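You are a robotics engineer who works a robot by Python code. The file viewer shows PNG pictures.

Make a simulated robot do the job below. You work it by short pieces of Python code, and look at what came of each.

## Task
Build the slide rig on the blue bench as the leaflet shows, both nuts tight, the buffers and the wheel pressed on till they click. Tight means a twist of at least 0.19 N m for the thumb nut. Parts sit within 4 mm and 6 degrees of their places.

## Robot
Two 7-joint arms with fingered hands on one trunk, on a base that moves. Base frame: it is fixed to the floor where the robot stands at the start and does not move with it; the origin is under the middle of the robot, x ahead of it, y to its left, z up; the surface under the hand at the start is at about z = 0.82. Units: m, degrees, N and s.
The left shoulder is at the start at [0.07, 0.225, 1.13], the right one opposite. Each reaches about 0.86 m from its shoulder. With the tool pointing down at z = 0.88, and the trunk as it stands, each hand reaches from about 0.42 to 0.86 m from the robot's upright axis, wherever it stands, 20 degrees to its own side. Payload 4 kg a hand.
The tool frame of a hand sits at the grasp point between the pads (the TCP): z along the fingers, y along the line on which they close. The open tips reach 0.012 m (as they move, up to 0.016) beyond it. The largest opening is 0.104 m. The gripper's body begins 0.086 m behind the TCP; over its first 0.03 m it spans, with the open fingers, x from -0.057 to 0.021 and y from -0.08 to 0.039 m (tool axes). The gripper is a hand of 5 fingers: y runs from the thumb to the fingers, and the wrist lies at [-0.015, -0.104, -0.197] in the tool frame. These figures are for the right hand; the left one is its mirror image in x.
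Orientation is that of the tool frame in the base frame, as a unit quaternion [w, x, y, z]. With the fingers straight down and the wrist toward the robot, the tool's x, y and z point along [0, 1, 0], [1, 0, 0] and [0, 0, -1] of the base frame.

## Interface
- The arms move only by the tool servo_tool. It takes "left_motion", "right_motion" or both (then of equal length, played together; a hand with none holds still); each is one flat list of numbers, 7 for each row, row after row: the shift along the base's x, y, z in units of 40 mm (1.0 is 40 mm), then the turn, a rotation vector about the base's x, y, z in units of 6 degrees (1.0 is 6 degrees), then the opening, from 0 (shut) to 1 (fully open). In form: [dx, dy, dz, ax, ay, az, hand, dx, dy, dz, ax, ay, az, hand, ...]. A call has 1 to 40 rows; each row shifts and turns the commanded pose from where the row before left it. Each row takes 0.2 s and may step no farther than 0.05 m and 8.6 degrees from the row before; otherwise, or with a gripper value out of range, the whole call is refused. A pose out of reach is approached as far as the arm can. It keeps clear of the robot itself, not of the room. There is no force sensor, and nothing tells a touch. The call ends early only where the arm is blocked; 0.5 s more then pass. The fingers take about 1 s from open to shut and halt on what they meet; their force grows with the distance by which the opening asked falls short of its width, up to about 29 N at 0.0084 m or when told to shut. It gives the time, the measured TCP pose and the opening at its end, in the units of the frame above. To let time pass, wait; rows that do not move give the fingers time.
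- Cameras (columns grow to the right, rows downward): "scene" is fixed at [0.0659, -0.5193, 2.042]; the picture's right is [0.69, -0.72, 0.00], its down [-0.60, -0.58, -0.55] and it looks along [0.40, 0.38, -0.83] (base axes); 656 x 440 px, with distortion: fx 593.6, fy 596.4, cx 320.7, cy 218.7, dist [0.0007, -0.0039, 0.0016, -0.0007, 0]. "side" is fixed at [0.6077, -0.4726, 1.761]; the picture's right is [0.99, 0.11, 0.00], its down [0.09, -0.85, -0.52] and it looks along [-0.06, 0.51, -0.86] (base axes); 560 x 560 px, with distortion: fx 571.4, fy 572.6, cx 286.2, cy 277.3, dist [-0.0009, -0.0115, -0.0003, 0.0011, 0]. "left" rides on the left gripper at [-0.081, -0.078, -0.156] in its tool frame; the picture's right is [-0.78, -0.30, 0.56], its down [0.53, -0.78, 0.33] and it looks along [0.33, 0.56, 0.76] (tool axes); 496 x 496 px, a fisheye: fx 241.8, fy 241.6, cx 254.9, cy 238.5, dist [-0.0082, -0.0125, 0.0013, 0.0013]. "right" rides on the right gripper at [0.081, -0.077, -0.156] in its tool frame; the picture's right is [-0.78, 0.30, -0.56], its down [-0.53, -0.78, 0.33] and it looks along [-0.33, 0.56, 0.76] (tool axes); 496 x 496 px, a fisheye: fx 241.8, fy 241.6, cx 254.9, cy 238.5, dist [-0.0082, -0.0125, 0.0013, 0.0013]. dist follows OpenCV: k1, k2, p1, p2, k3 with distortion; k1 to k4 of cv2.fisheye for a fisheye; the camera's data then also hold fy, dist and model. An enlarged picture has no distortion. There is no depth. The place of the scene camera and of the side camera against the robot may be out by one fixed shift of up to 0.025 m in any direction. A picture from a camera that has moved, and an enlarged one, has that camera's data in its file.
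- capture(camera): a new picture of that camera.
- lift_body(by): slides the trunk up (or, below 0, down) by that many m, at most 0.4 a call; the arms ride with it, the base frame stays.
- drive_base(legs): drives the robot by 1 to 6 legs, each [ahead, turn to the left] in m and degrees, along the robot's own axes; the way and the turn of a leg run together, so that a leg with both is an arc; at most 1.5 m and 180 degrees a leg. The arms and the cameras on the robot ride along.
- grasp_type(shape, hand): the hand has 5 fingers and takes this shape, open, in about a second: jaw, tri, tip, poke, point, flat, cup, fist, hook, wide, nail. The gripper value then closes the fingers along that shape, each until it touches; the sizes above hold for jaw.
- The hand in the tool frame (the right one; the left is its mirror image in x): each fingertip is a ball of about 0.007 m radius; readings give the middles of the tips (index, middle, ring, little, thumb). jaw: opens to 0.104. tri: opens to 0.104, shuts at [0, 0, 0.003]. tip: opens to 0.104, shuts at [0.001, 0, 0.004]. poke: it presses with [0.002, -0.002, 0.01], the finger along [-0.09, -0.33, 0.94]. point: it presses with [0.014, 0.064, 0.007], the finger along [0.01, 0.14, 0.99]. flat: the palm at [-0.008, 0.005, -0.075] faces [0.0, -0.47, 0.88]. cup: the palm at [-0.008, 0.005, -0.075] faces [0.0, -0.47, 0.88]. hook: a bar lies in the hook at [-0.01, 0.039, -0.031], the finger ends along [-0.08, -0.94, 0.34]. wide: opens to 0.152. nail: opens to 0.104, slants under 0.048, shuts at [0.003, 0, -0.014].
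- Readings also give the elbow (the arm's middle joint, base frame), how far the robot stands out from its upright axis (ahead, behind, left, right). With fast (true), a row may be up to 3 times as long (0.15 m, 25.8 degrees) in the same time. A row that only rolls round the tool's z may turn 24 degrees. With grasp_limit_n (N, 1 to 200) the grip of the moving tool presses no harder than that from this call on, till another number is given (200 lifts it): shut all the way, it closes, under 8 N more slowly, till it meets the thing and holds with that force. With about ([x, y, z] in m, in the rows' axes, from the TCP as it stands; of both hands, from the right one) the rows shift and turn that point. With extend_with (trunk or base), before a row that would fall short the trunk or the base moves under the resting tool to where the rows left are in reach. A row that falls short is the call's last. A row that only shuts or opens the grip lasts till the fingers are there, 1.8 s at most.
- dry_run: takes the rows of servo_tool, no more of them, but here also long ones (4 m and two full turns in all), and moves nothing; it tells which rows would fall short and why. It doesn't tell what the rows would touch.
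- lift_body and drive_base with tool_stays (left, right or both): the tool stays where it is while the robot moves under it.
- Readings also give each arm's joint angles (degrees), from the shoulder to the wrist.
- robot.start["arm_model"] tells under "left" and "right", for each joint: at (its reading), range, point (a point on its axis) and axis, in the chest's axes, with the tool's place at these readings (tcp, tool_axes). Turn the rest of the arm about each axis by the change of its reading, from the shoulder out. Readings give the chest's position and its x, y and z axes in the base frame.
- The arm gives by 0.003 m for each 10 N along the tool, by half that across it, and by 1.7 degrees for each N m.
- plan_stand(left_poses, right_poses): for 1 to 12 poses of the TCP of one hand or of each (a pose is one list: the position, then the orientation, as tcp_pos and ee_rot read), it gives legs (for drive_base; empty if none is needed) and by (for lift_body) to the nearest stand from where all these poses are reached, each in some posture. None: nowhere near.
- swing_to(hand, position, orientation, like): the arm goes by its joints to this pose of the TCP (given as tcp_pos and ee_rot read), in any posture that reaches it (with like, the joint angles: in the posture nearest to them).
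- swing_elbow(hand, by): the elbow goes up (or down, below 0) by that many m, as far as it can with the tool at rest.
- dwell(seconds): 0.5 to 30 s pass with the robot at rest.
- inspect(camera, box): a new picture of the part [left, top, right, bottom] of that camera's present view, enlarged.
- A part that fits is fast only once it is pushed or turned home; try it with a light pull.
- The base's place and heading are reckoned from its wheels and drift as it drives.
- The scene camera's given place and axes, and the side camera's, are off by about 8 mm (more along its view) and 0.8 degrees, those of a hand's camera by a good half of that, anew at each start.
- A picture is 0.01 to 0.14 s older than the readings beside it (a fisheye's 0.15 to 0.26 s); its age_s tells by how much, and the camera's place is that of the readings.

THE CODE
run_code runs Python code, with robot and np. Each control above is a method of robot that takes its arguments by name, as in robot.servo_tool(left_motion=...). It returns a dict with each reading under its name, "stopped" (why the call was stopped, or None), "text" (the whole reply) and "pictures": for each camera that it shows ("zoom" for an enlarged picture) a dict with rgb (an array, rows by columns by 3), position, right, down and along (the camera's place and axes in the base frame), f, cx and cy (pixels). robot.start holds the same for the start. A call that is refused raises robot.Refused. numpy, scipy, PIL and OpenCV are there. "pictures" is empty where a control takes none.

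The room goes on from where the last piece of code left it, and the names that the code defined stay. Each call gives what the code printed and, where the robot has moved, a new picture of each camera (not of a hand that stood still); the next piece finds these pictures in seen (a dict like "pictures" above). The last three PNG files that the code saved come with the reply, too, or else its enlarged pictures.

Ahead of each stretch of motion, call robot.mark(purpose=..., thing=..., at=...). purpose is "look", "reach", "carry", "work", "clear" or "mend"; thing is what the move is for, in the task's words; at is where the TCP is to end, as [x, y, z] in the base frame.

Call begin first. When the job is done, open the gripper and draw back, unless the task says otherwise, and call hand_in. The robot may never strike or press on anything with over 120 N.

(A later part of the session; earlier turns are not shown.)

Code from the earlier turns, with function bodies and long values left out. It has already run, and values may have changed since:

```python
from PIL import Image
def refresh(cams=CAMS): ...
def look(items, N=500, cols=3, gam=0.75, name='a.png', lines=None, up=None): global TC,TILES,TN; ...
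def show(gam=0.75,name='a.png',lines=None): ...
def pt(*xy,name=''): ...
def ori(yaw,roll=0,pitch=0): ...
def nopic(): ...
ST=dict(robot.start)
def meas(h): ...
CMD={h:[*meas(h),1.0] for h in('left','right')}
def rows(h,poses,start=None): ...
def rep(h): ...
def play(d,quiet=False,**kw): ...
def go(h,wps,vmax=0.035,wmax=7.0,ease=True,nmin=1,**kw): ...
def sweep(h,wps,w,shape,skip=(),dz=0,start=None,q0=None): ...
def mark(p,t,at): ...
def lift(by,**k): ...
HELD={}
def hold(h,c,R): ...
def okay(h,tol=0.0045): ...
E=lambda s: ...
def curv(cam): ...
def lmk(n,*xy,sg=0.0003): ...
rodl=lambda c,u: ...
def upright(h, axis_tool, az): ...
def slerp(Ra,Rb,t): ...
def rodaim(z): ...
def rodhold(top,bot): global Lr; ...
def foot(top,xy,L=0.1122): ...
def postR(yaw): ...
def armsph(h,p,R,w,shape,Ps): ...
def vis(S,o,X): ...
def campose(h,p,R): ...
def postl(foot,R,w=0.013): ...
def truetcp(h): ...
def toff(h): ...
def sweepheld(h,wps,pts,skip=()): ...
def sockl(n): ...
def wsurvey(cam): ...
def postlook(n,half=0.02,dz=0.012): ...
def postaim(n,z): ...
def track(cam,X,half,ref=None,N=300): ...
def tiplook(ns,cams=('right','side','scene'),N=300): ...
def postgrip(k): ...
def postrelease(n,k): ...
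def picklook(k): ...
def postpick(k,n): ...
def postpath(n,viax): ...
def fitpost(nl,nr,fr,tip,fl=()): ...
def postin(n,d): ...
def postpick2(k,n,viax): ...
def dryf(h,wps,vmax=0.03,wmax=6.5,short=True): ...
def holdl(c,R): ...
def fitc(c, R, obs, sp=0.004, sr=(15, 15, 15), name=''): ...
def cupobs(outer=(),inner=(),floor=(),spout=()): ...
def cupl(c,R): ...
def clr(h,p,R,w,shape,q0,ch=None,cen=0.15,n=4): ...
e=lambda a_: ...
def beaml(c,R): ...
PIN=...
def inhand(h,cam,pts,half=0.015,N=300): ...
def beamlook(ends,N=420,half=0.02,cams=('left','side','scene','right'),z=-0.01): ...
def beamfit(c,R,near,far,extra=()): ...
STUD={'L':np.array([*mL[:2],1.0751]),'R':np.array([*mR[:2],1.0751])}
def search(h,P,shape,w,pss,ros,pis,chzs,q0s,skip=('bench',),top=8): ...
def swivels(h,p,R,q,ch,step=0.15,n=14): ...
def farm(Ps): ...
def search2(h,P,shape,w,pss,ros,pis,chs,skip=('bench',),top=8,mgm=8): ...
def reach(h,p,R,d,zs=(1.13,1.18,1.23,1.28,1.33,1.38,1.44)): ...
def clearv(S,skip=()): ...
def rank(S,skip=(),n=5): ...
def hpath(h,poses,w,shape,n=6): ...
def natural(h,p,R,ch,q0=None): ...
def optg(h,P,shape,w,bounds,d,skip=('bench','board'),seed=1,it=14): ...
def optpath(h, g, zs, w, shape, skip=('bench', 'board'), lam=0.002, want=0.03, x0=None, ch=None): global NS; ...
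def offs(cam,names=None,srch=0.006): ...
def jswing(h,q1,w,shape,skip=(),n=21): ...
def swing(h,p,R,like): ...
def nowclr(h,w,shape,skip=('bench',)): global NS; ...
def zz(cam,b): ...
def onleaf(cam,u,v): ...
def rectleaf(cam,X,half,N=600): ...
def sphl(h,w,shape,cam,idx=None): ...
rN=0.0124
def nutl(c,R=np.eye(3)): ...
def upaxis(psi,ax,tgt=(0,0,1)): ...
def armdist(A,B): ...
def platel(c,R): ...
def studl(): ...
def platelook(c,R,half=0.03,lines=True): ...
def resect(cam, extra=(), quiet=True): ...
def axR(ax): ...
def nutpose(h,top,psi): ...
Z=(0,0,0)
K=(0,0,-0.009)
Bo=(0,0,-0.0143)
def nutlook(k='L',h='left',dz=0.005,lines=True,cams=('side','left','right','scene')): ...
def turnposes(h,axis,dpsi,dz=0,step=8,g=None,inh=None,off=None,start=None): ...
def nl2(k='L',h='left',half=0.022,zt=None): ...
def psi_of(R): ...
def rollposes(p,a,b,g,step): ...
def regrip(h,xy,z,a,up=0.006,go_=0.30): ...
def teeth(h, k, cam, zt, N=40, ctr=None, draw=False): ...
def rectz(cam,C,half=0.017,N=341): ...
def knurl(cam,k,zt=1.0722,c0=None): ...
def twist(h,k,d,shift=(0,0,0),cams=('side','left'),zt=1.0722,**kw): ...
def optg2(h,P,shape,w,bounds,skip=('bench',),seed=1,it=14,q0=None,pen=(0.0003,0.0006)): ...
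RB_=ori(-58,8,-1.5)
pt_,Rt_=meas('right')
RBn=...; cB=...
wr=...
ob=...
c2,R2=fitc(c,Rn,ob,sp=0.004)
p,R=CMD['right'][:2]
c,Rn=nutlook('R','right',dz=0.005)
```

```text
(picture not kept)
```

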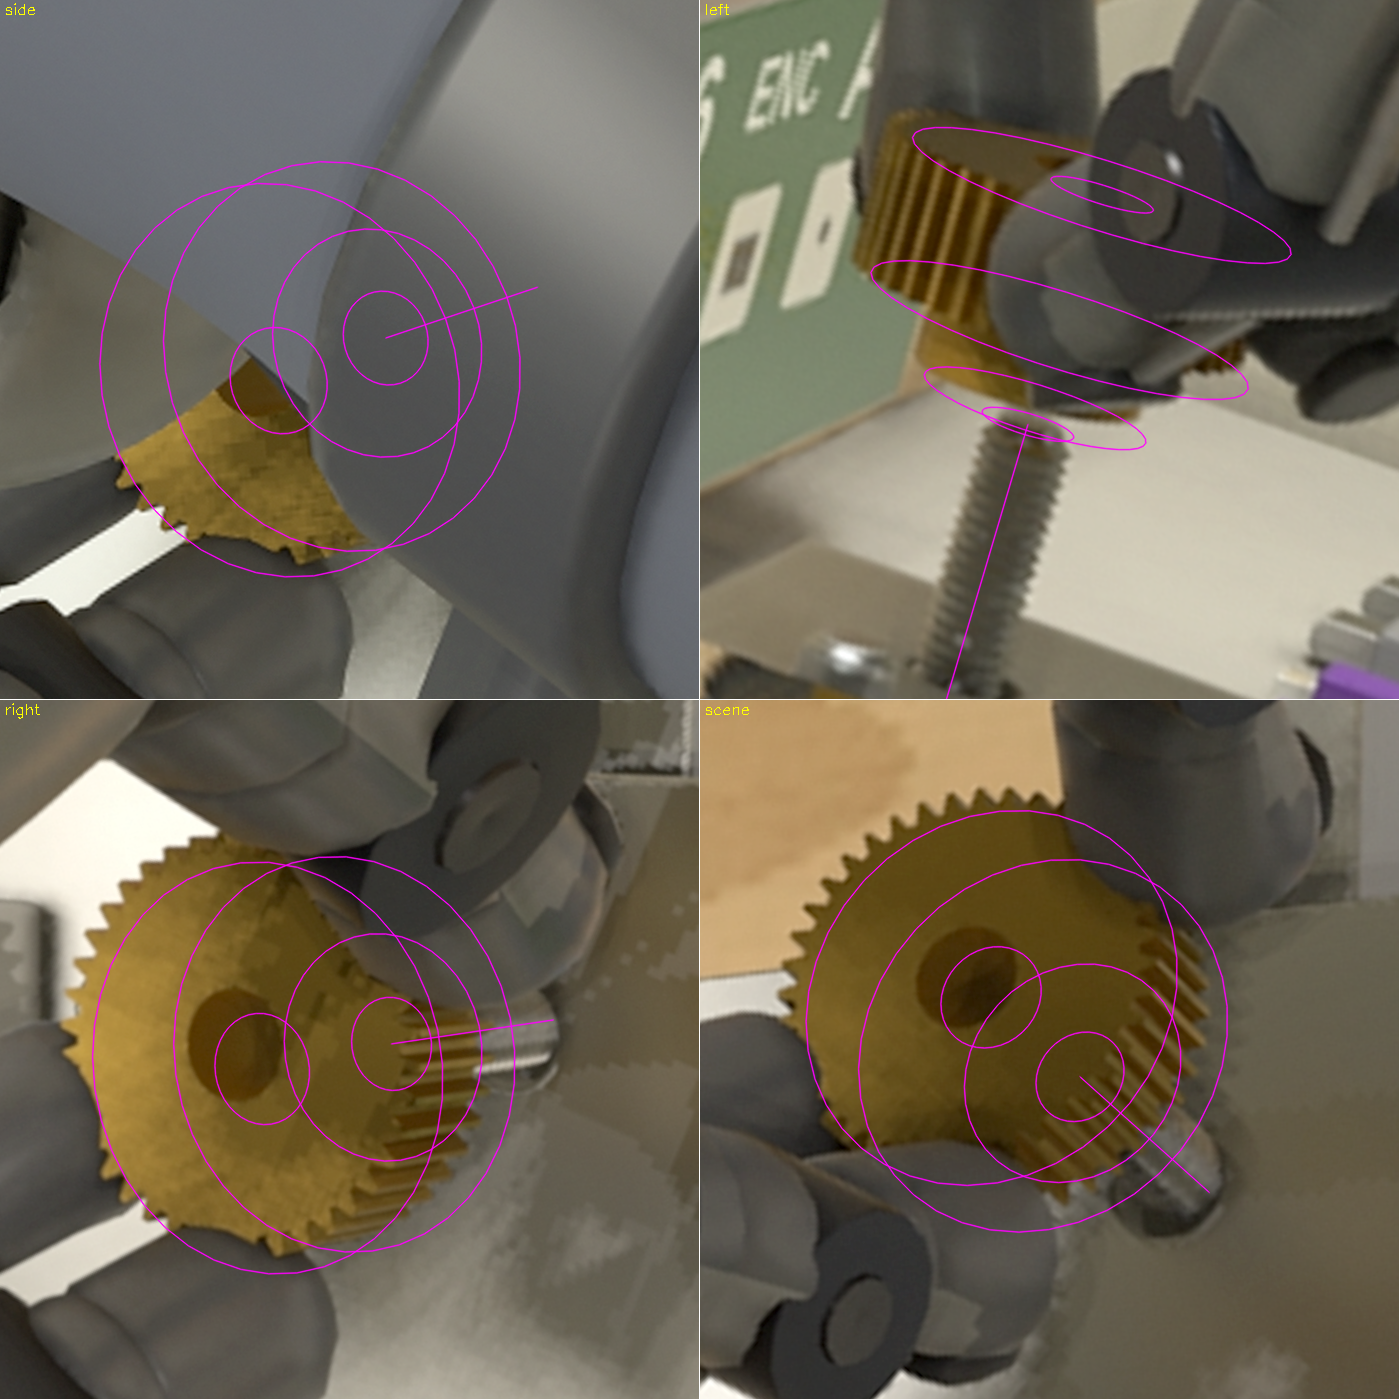

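```python
p,R=CMD['right'][:2]
go('right',[(p+[-0.0001,-0.0004,-0.0075],None,None)],vmax=0.002)
c,Rn=nutlook('R','right',dz=0.0)
```

```text
t=535.7 right tcp [ 0.4741 -0.1145  1.0842] err mm [0.3 2.1 0.1] rot [-0.1 -0.2 -0.2] w 0.0168 q [ 57  41 -76 102 105 -84 -78] chest z 1.4355
left resect n 12 d [ 0.47 -0.67 -0.77  0.04  0.06  0.01] rms 0.05
right resect n 3 d [-0.58 -0.68 -1.52 -0.03 -0.03  0.06] rms 0.04
at 536 s; pictures: scene, right, side, n.png, a.png
```

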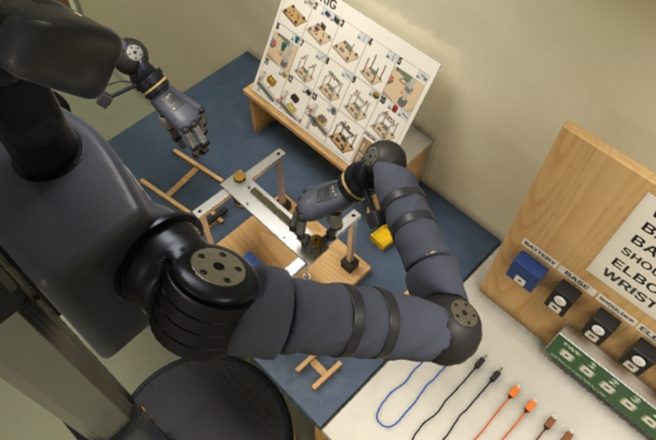

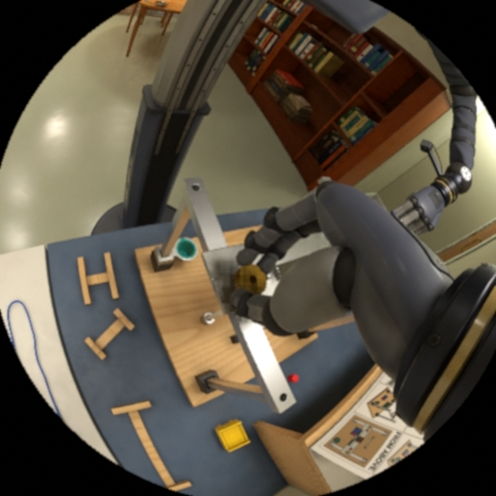

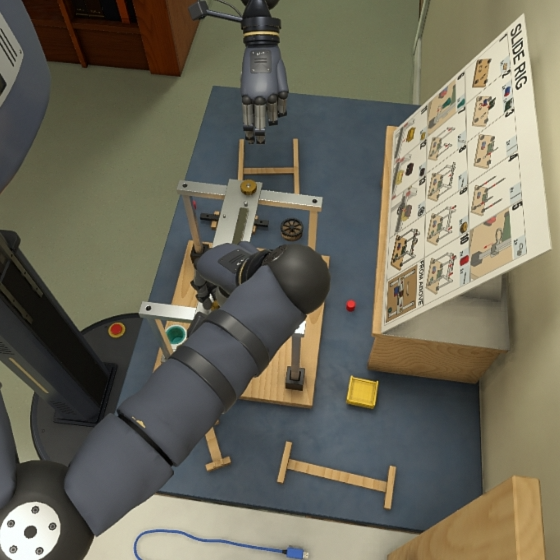

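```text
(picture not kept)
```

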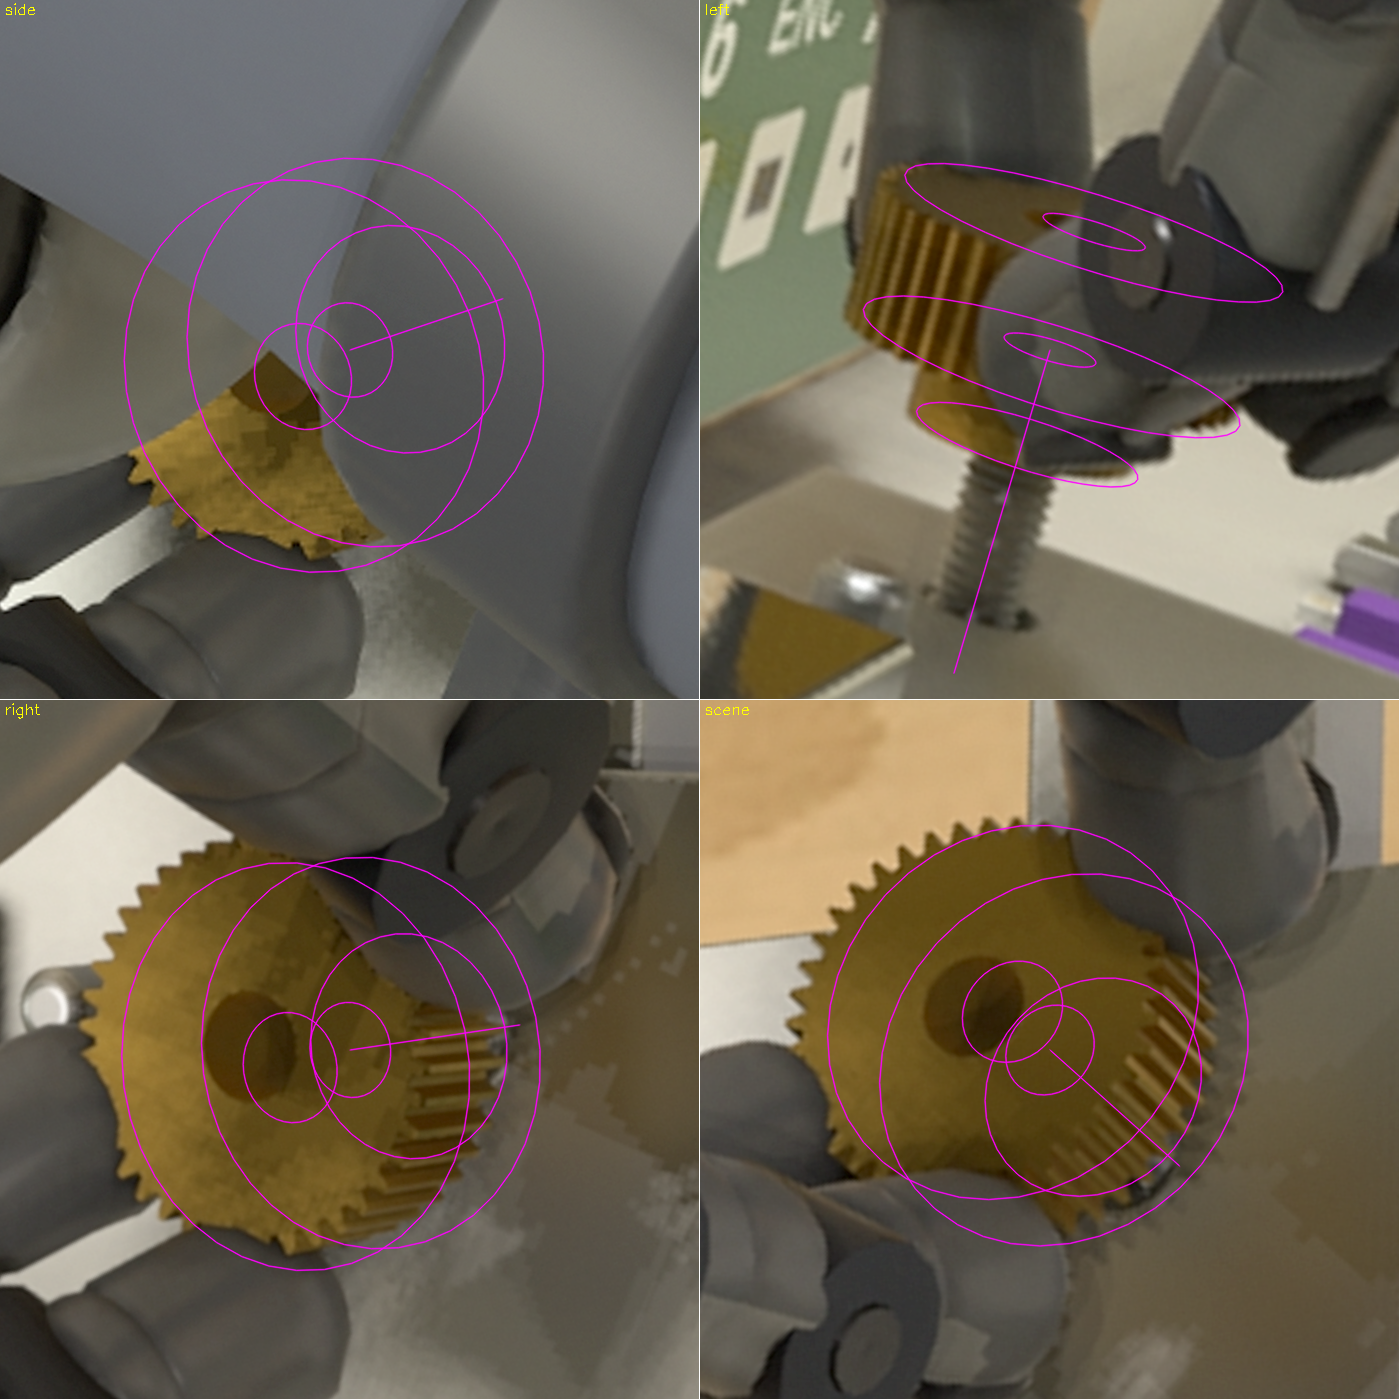

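```python
p,R=CMD['right'][:2]
go('right',[(p+[0.0,-0.0011,-0.0097],None,None)],vmax=0.0025)
c,Rn=nutlook('R','right',dz=-0.005,lines=False);o=toff('right');print(ST['right_fingertips'])
```

```text
t=537.1 right tcp [ 0.4759 -0.1167  1.0756] err mm [2.1 1.  1.2] rot [-0.2 -0.2 -0.2] w 0.0165 q [ 58  41 -77 101 106 -83 -79] chest z 1.434
left resect n 12 d [ 0.3  -0.53 -0.47  0.05  0.09  0.01] rms 0.05
right resect n 2 d [-0.63 -0.52 -0.16  0.05 -0.08  0.11] rms 0.03
right true-cmd [ 0.8 -0.3  1.9] read-cmd [2.1 1.  1.2]
[[0.0088, 0.0139, 0.004], [-0.008, 0.0143, 0.0042], [-0.0242, -0.0044, -0.0658], [-0.0372, -0.005, -0.0697], [0.0021, -0.0169, 0.0032]]
at 537 s; pictures: scene, right, side, n.png, a.png
```

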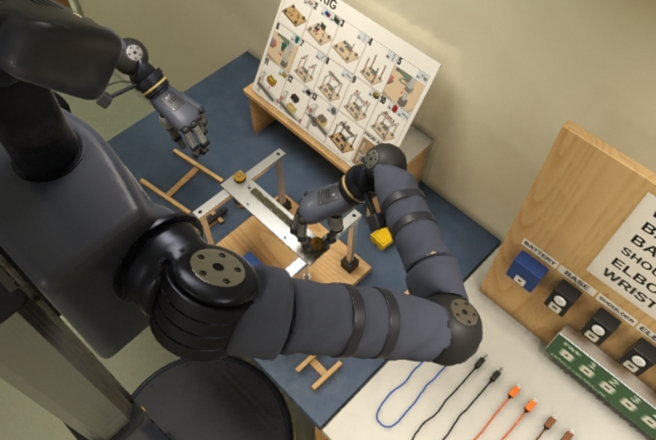

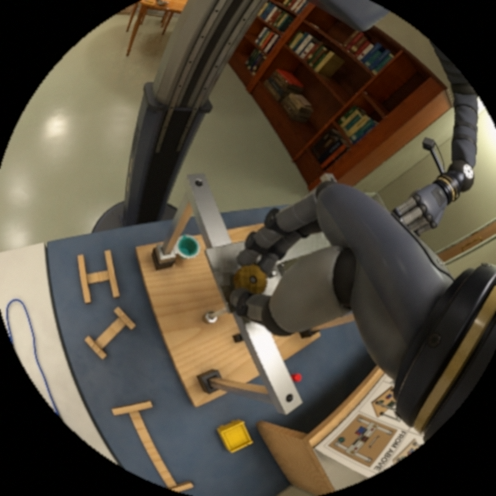

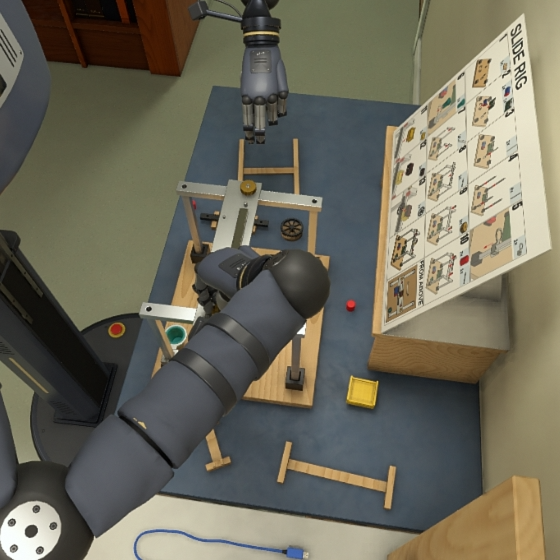

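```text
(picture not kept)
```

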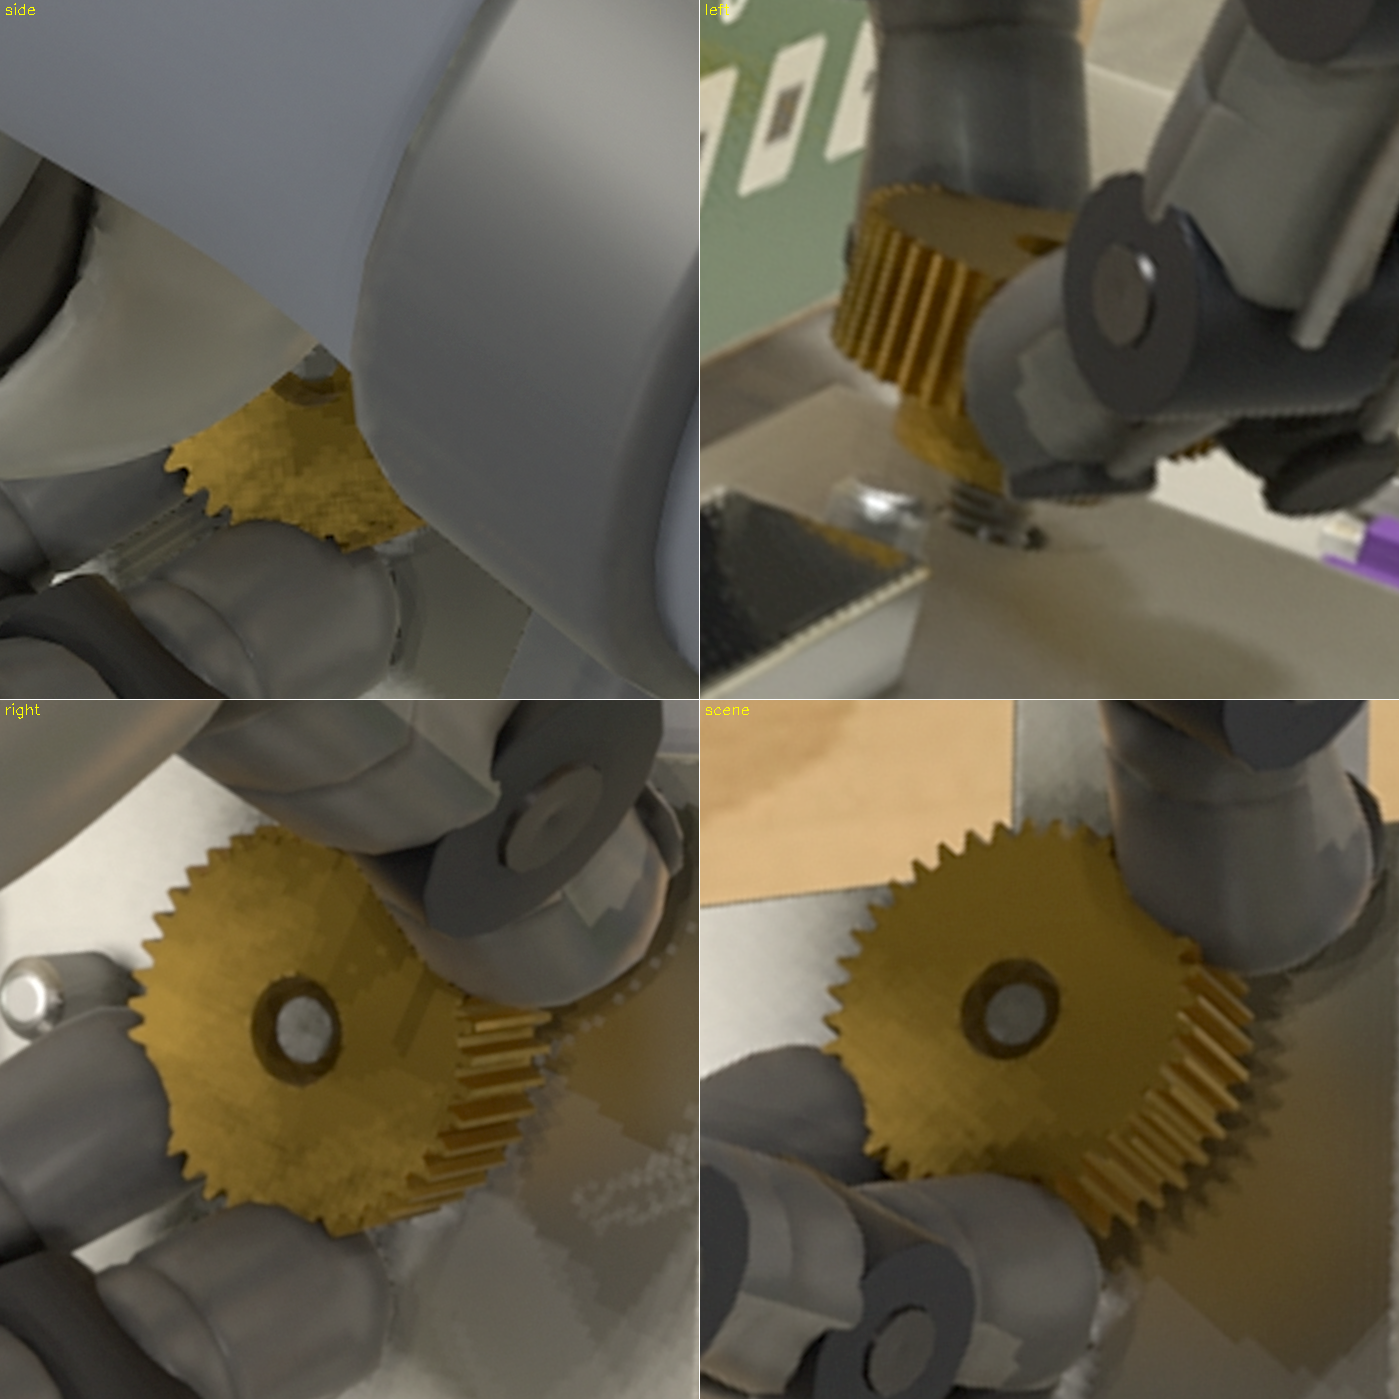

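```python
top=pt((297,1030),(1010,1009),name='nut top')
pt_,Rt_=truetcp('right');inh=Rt_.T@(top-pt_);print('in hand',inh,(CMD['right'][0]+CMD['right'][1]@inh)[:2]-STUD['R'][:2])
mark('work','thumb nut',STUD['R'])
ax=STUD['R'][:2]+[0.0,-0.0003]
ps=turnposes('right',ax,-175,-0.0003,inh=np.clip(inh,-0.0015,0.0015));r=robot.dry_run(right_motion=rows('right',ps));print(len(ps),r['text'][:100])
if 'every row' in r['text']:
    play({'right':ps},grasp_limit_n=9);okay('right')
    nl2('R','right')
```

```text
nut top [ 0.4753 -0.1158  1.0742] err [0.1 0.1]
in hand [-0.0023  0.001   0.0019] [0.0007 0.0014]
23 every row is in reach
right fingertips at the last pose, as now bent (base frame): [[0.491, -0.118, 
t=542.1 right tcp [ 0.4747 -0.1152  1.0761] err mm [0.9 0.3 2. ] rot [-0.2  0.3 -0. ] w 0.0154 q [   4   16  -50  133  -30 -115   78] chest z 1.4345
left resect n 12 d [ 0.97  0.05 -1.76  0.06  0.04 -0.  ] rms 0.04
right resect n 3 d [ 0.26  0.56 -1.05 -0.08 -0.05 -0.06] rms 0.03
right true-cmd [-0.9 -0.7  1.2] read-cmd [0.9 0.3 2. ]
at 542 s; pictures: scene, right, side, n.png, a.png
```

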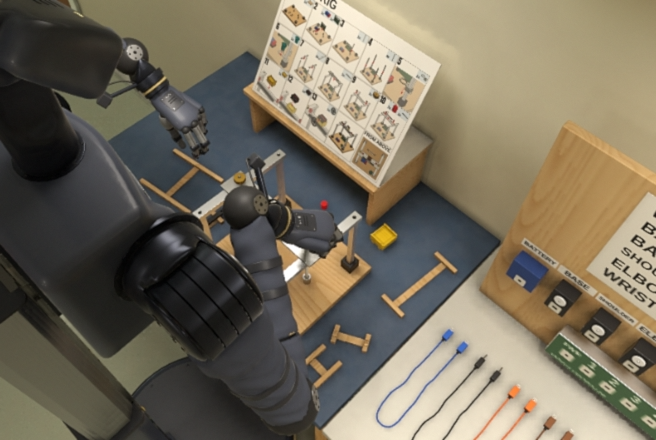

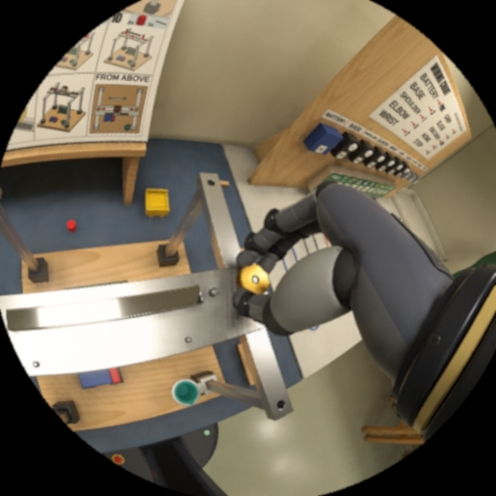

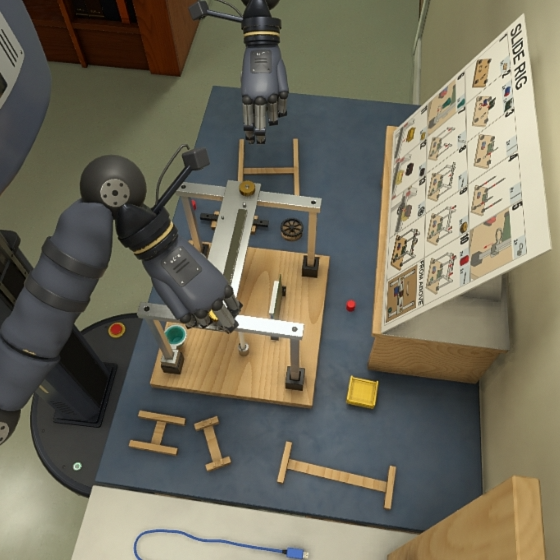

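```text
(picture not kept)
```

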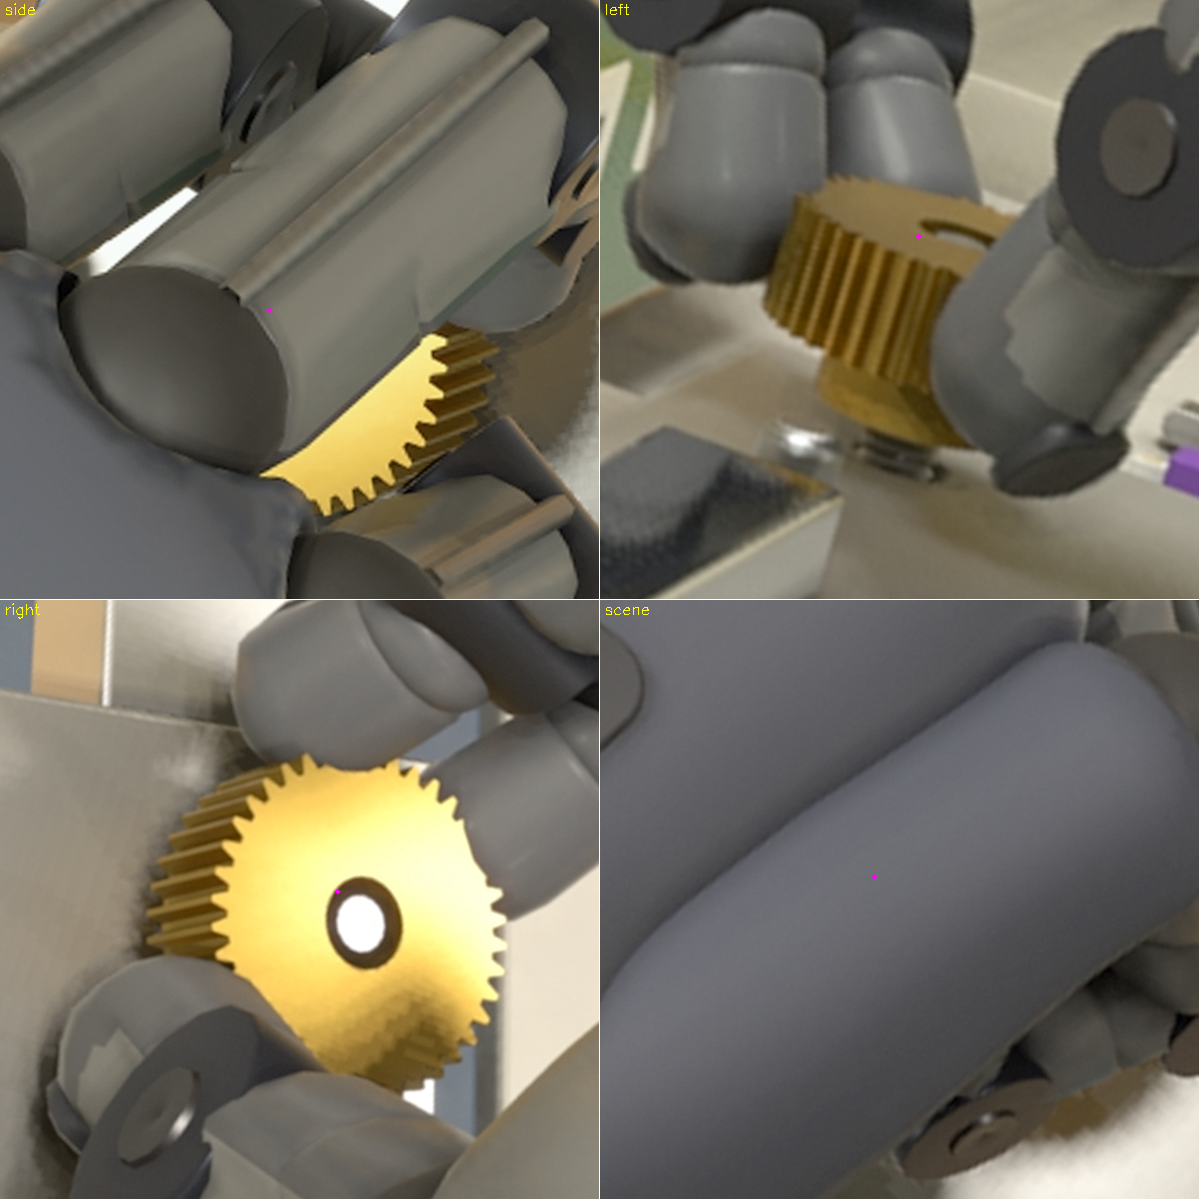

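```python
xyR=STUD['R'][:2]+[0.0002,0.0002]
ps=regrip('right',xyR,1.0750,150,up=0.007);ps2=rollposes(ps[-1][0],150,-30,0.0,15)
r=robot.dry_run(right_motion=rows('right',ps+ps2));print(r['text'][:60])
if 'every row' in r['text']:
    play({'right':ps});okay('right');refresh();knurl('scene','R',1.0757)
    play({'right':ps2});okay('right');refresh();resect('right');knurl('right','R',1.0752)
    play({'right':regrip('right',xyR,1.0748,150,up=0.007)});okay('right')
    play({'right':rollposes(CMD['right'][0],150,-30,0.0,15)});okay('right')
    nl2('R','right')
```

```text
every row is in reach
right fingertips at the last pose, as 
t=547.6 right tcp [ 0.4749 -0.1167  1.0763] err mm [0.9 0.  1.3] rot [ 0.2 -0.3  0. ] w 0.0176 q [  44   35  -58  104   92 -100  -89] chest z 1.4341
scene phase 5.85 centre -0.14 0.51 score 148.2
t=550.8 right tcp [ 0.4735 -0.1174  1.0761] err mm [-0.5 -0.7  1.1] rot [0.3 0.  0.2] w 0.0162 q [   2   12  -43  133  -28 -112   60] chest z 1.4338
right resect n 3 d [ 0.63  0.36 -1.19  0.04  0.03 -0.24] rms 0.09
right phase 1.59 centre 0.09 -0.7 score 204.0
t=555.7 right tcp [ 0.4736 -0.1172  1.0757] err mm [-0.4 -0.5  0.9] rot [ 0.3 -0.2 -0.1] w 0.018 q [  42   35  -57  104   91 -100  -89] chest z 1.4337
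t=558.8 right tcp [ 0.4735 -0.1178  1.0757] err mm [-0.5 -1.1  0.9] rot [-0.   0.3  0. ] w 0.0167 q [   0   11  -42  133  -29 -112   59] chest z 1.4348
left resect n 12 d [ 0.47  0.09 -1.07  0.05  0.07 -0.01] rms 0.04
right resect n 3 d [ 1.    1.6  -0.68 -0.09  0.11 -0.37] rms 0.05
right true-cmd [-0.5 -1.4  0.4] read-cmd [-0.5 -1.1  0.9]
at 559 s; pictures: scene, right, side, n.png, a.png
```

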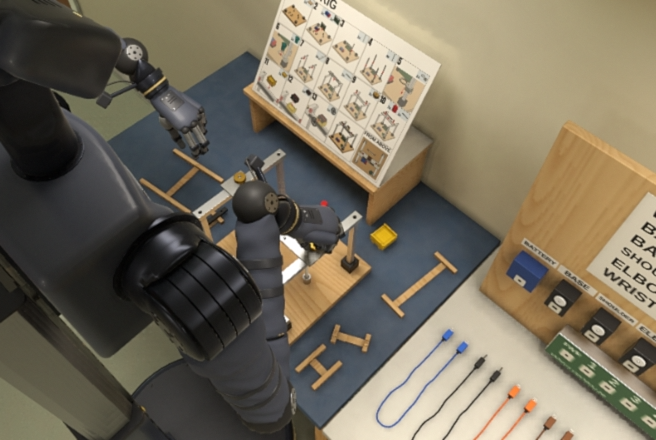

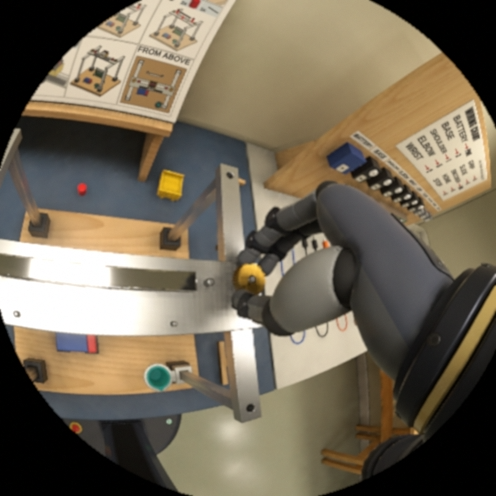

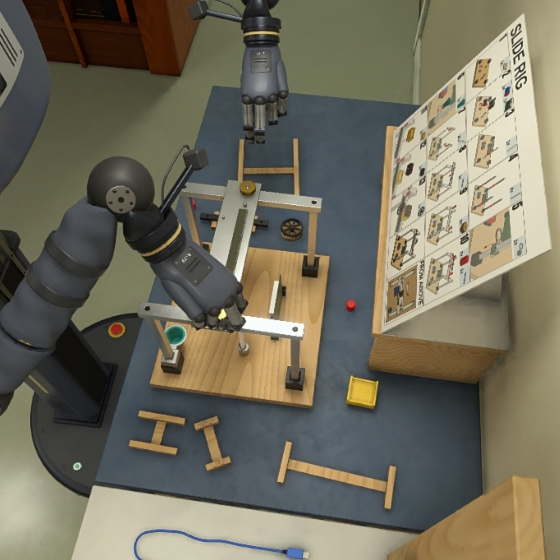

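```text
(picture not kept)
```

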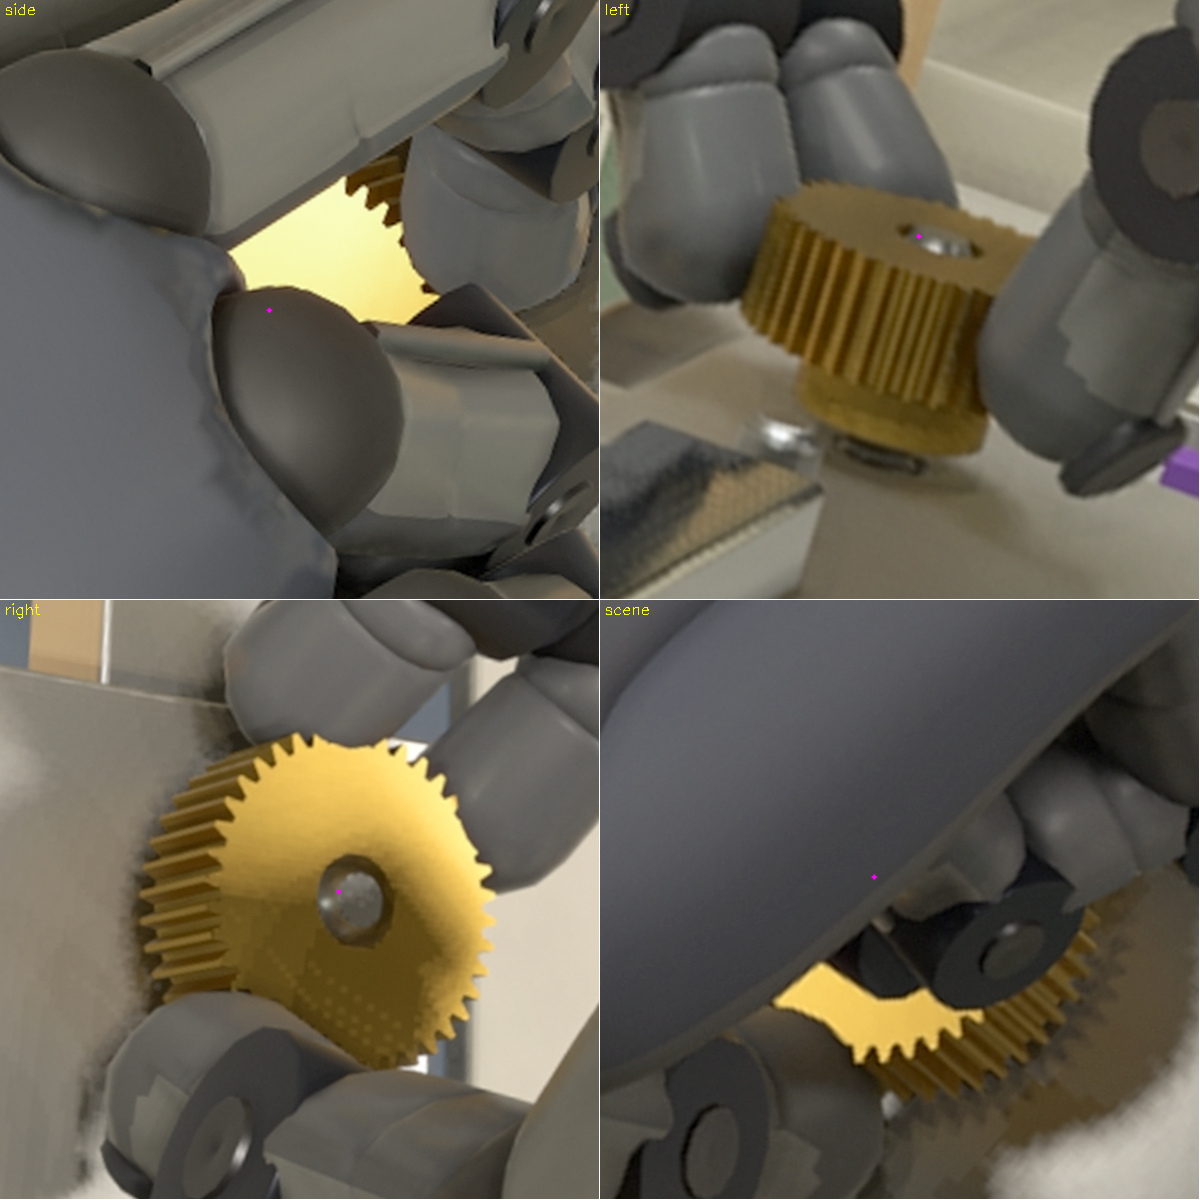

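```python
xyR=STUD['R'][:2]+[0.0005,0.0006]
for z in(1.0744,1.0740,1.0737,1.0734,1.0731):
    play({'right':regrip('right',xyR,z,150,up=0.007)},quiet=True);okay('right')
    play({'right':rollposes(CMD['right'][0],150,-30,0.0,15)});okay('right')
nl2('R','right')
```

```text
t=567.1 right tcp [ 0.4735 -0.1169  1.0732] err mm [-0.8 -0.6 -1.2] rot [0.3 0.2 0.2] w 0.0165 q [   2   12  -43  133  -28 -112   60] chest z 1.4341
t=575.9 right tcp [ 0.4741 -0.1171  1.0736] err mm [-0.2 -0.8 -0.4] rot [-0.1  0.2  0. ] w 0.0156 q [   0   10  -42  133  -30 -112   59] chest z 1.4327
t=584.4 right tcp [ 0.4749 -0.1181  1.074 ] err mm [ 0.6 -1.8  0.3] rot [-0.1 -0.1 -0.3] w 0.014 q [   2   12  -43  133  -28 -113   60] chest z 1.4326
t=593.3 right tcp [ 0.4755 -0.1171  1.073 ] err mm [ 1.2 -0.8 -0.4] rot [0. 0. 0.] w 0.0157 q [   0   11  -42  133  -29 -111   59] chest z 1.4339
t=601.6 right tcp [ 0.4745 -0.1157  1.0743] err mm [0.2 0.6 1.2] rot [-0.1  0.1 -0.3] w 0.0178 q [   2   12  -43  133  -28 -112   61] chest z 1.4345
left resect n 12 d [ 0.11 -0.28 -0.14  0.01  0.09 -0.02] rms 0.05
right resect n 3 d [-0.18 -0.11 -1.1   0.21 -0.04 -0.75] rms 0.17
right true-cmd [-0.2  2.9  2.8] read-cmd [0.2 0.6 1.2]
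at 602 s; pictures: scene, side, n.png, a.png
```

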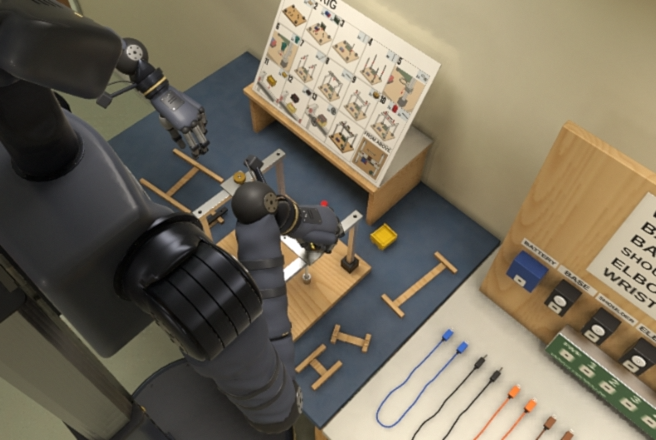

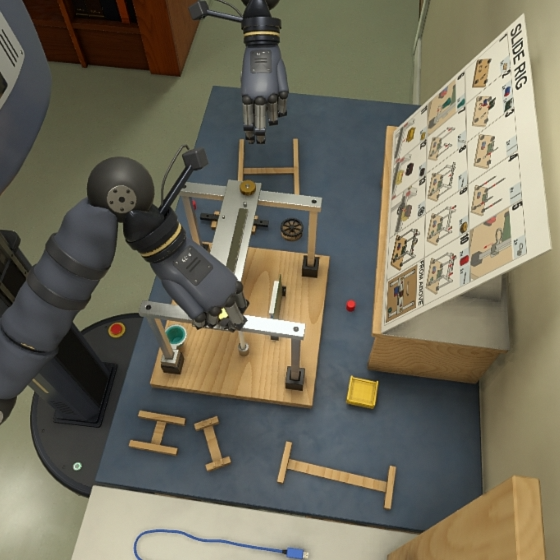

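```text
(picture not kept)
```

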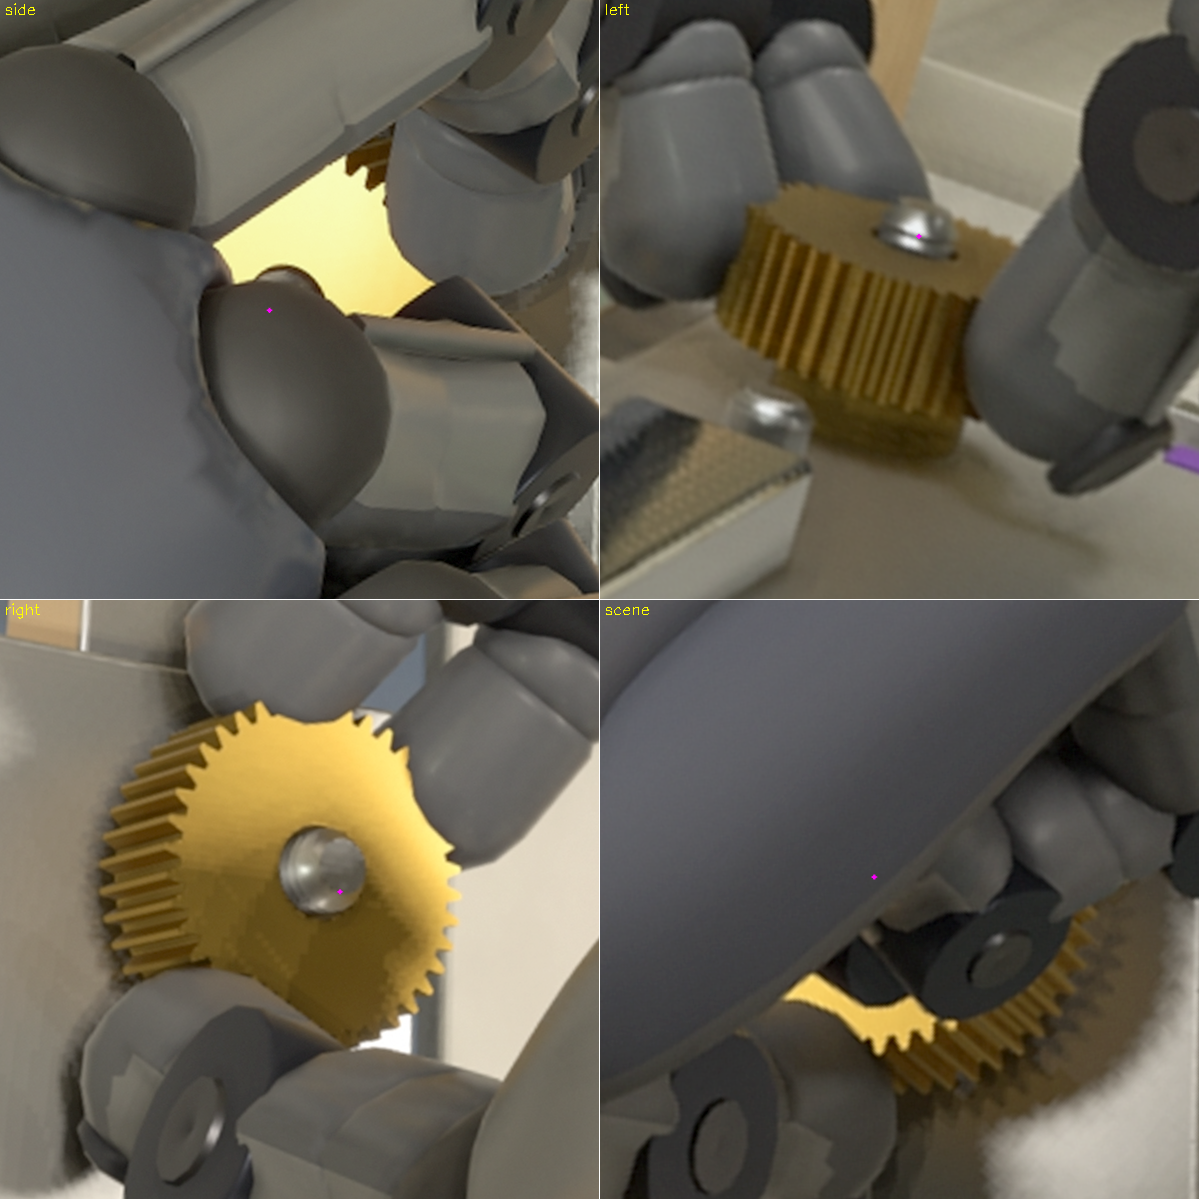

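```python
refresh();resect('left');nopic();nopic();rep('right')
look([('left',PIN['NR']-[0,0,0.008],0.025),('left',PIN['FR']-[0,0,0.008],0.025),('side',PIN['FR']-[0,0,0.008],0.025),('side',PIN['NR']-[0,0,0.008],0.025),('side',[0.5805,-0.119,0.862],0.025),('side',[0.367,-0.114,0.87],0.025)],N=500,lines=[[PIN[k]] for k in PIN])
```

```text
left resect n 12 d [ 0.12 -0.29 -0.14  0.01  0.09 -0.02] rms 0.05
t=601.6 right tcp [ 0.4745 -0.1157  1.0743] err mm [0.2 0.6 1.2] rot [-0.1  0.1 -0.3] w 0.0178 q [   2   12  -43  133  -28 -112   61] chest z 1.4345
at 602 s; pictures: n.png, a.png
```

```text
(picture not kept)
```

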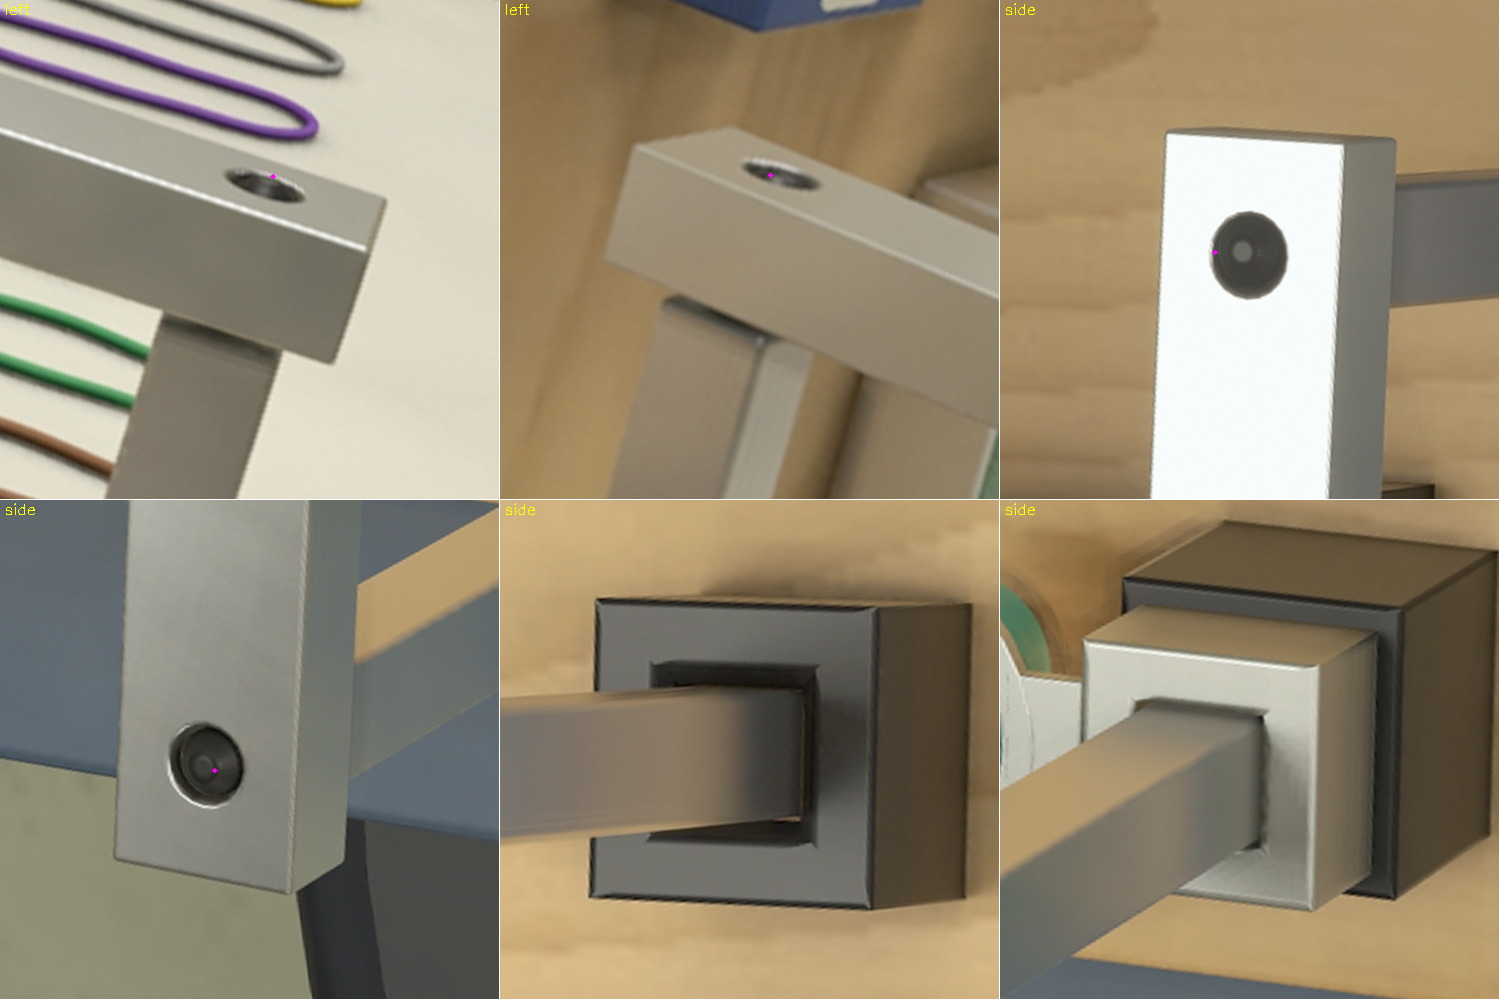

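```python
p=CMD['right'][0]
go('right',[(p+[0,0,-0.0025],None,None)],vmax=0.0015)
xyR=STUD['R'][:2]+[0.0002,0.0002]
play({'right':regrip('right',xyR,1.0708,38,up=0.004)},grasp_limit_n=13);okay('right')
refresh();resect('left');resect('right');nopic();nopic()
KN=[np.hstack([knurl(c,'R',1.072) for c in('right','side','scene')])];Image.fromarray(KN[0]).save('b.png')
look([('left',PIN['NR']-[0,0,0.008],0.025),('left',PIN['FR']-[0,0,0.008],0.025),('left',STUD['R']-[0,0,0.008],0.025)],N=500,lines=[[PIN[k]] for k in PIN]+[[STUD['R']]])
```

```text
t=602.6 right tcp [ 0.4742 -0.1164  1.0719] err mm [-0.1 -0.1  1.3] rot [-0.1  0.2 -0.1] w 0.0179 q [   2   12  -43  132  -28 -112   61] chest z 1.4326
t=606.4 right tcp [ 0.4733 -0.1178  1.0708] err mm [-0.7 -1.1  0. ] rot [-0.4  0.2 -0.1] w 0.0196 q [  4  39 -34 136  27 -76  15] chest z 1.4332
left resect n 12 d [ 0.53 -0.47 -0.93  0.04  0.06  0.01] rms 0.04
right resect n 14 d [-0.54  0.71 -1.7  -0.03  0.1   0.02] rms 0.04
right phase 5.52 centre -0.24 -1.36 score 280.0
side phase 8.24 centre 0.22 -1.2 score 58.0
scene phase 0.0 centre 3.0 3.0 score 0.0
at 606 s; pictures: scene, right, side, n.png, b.png, a.png
```

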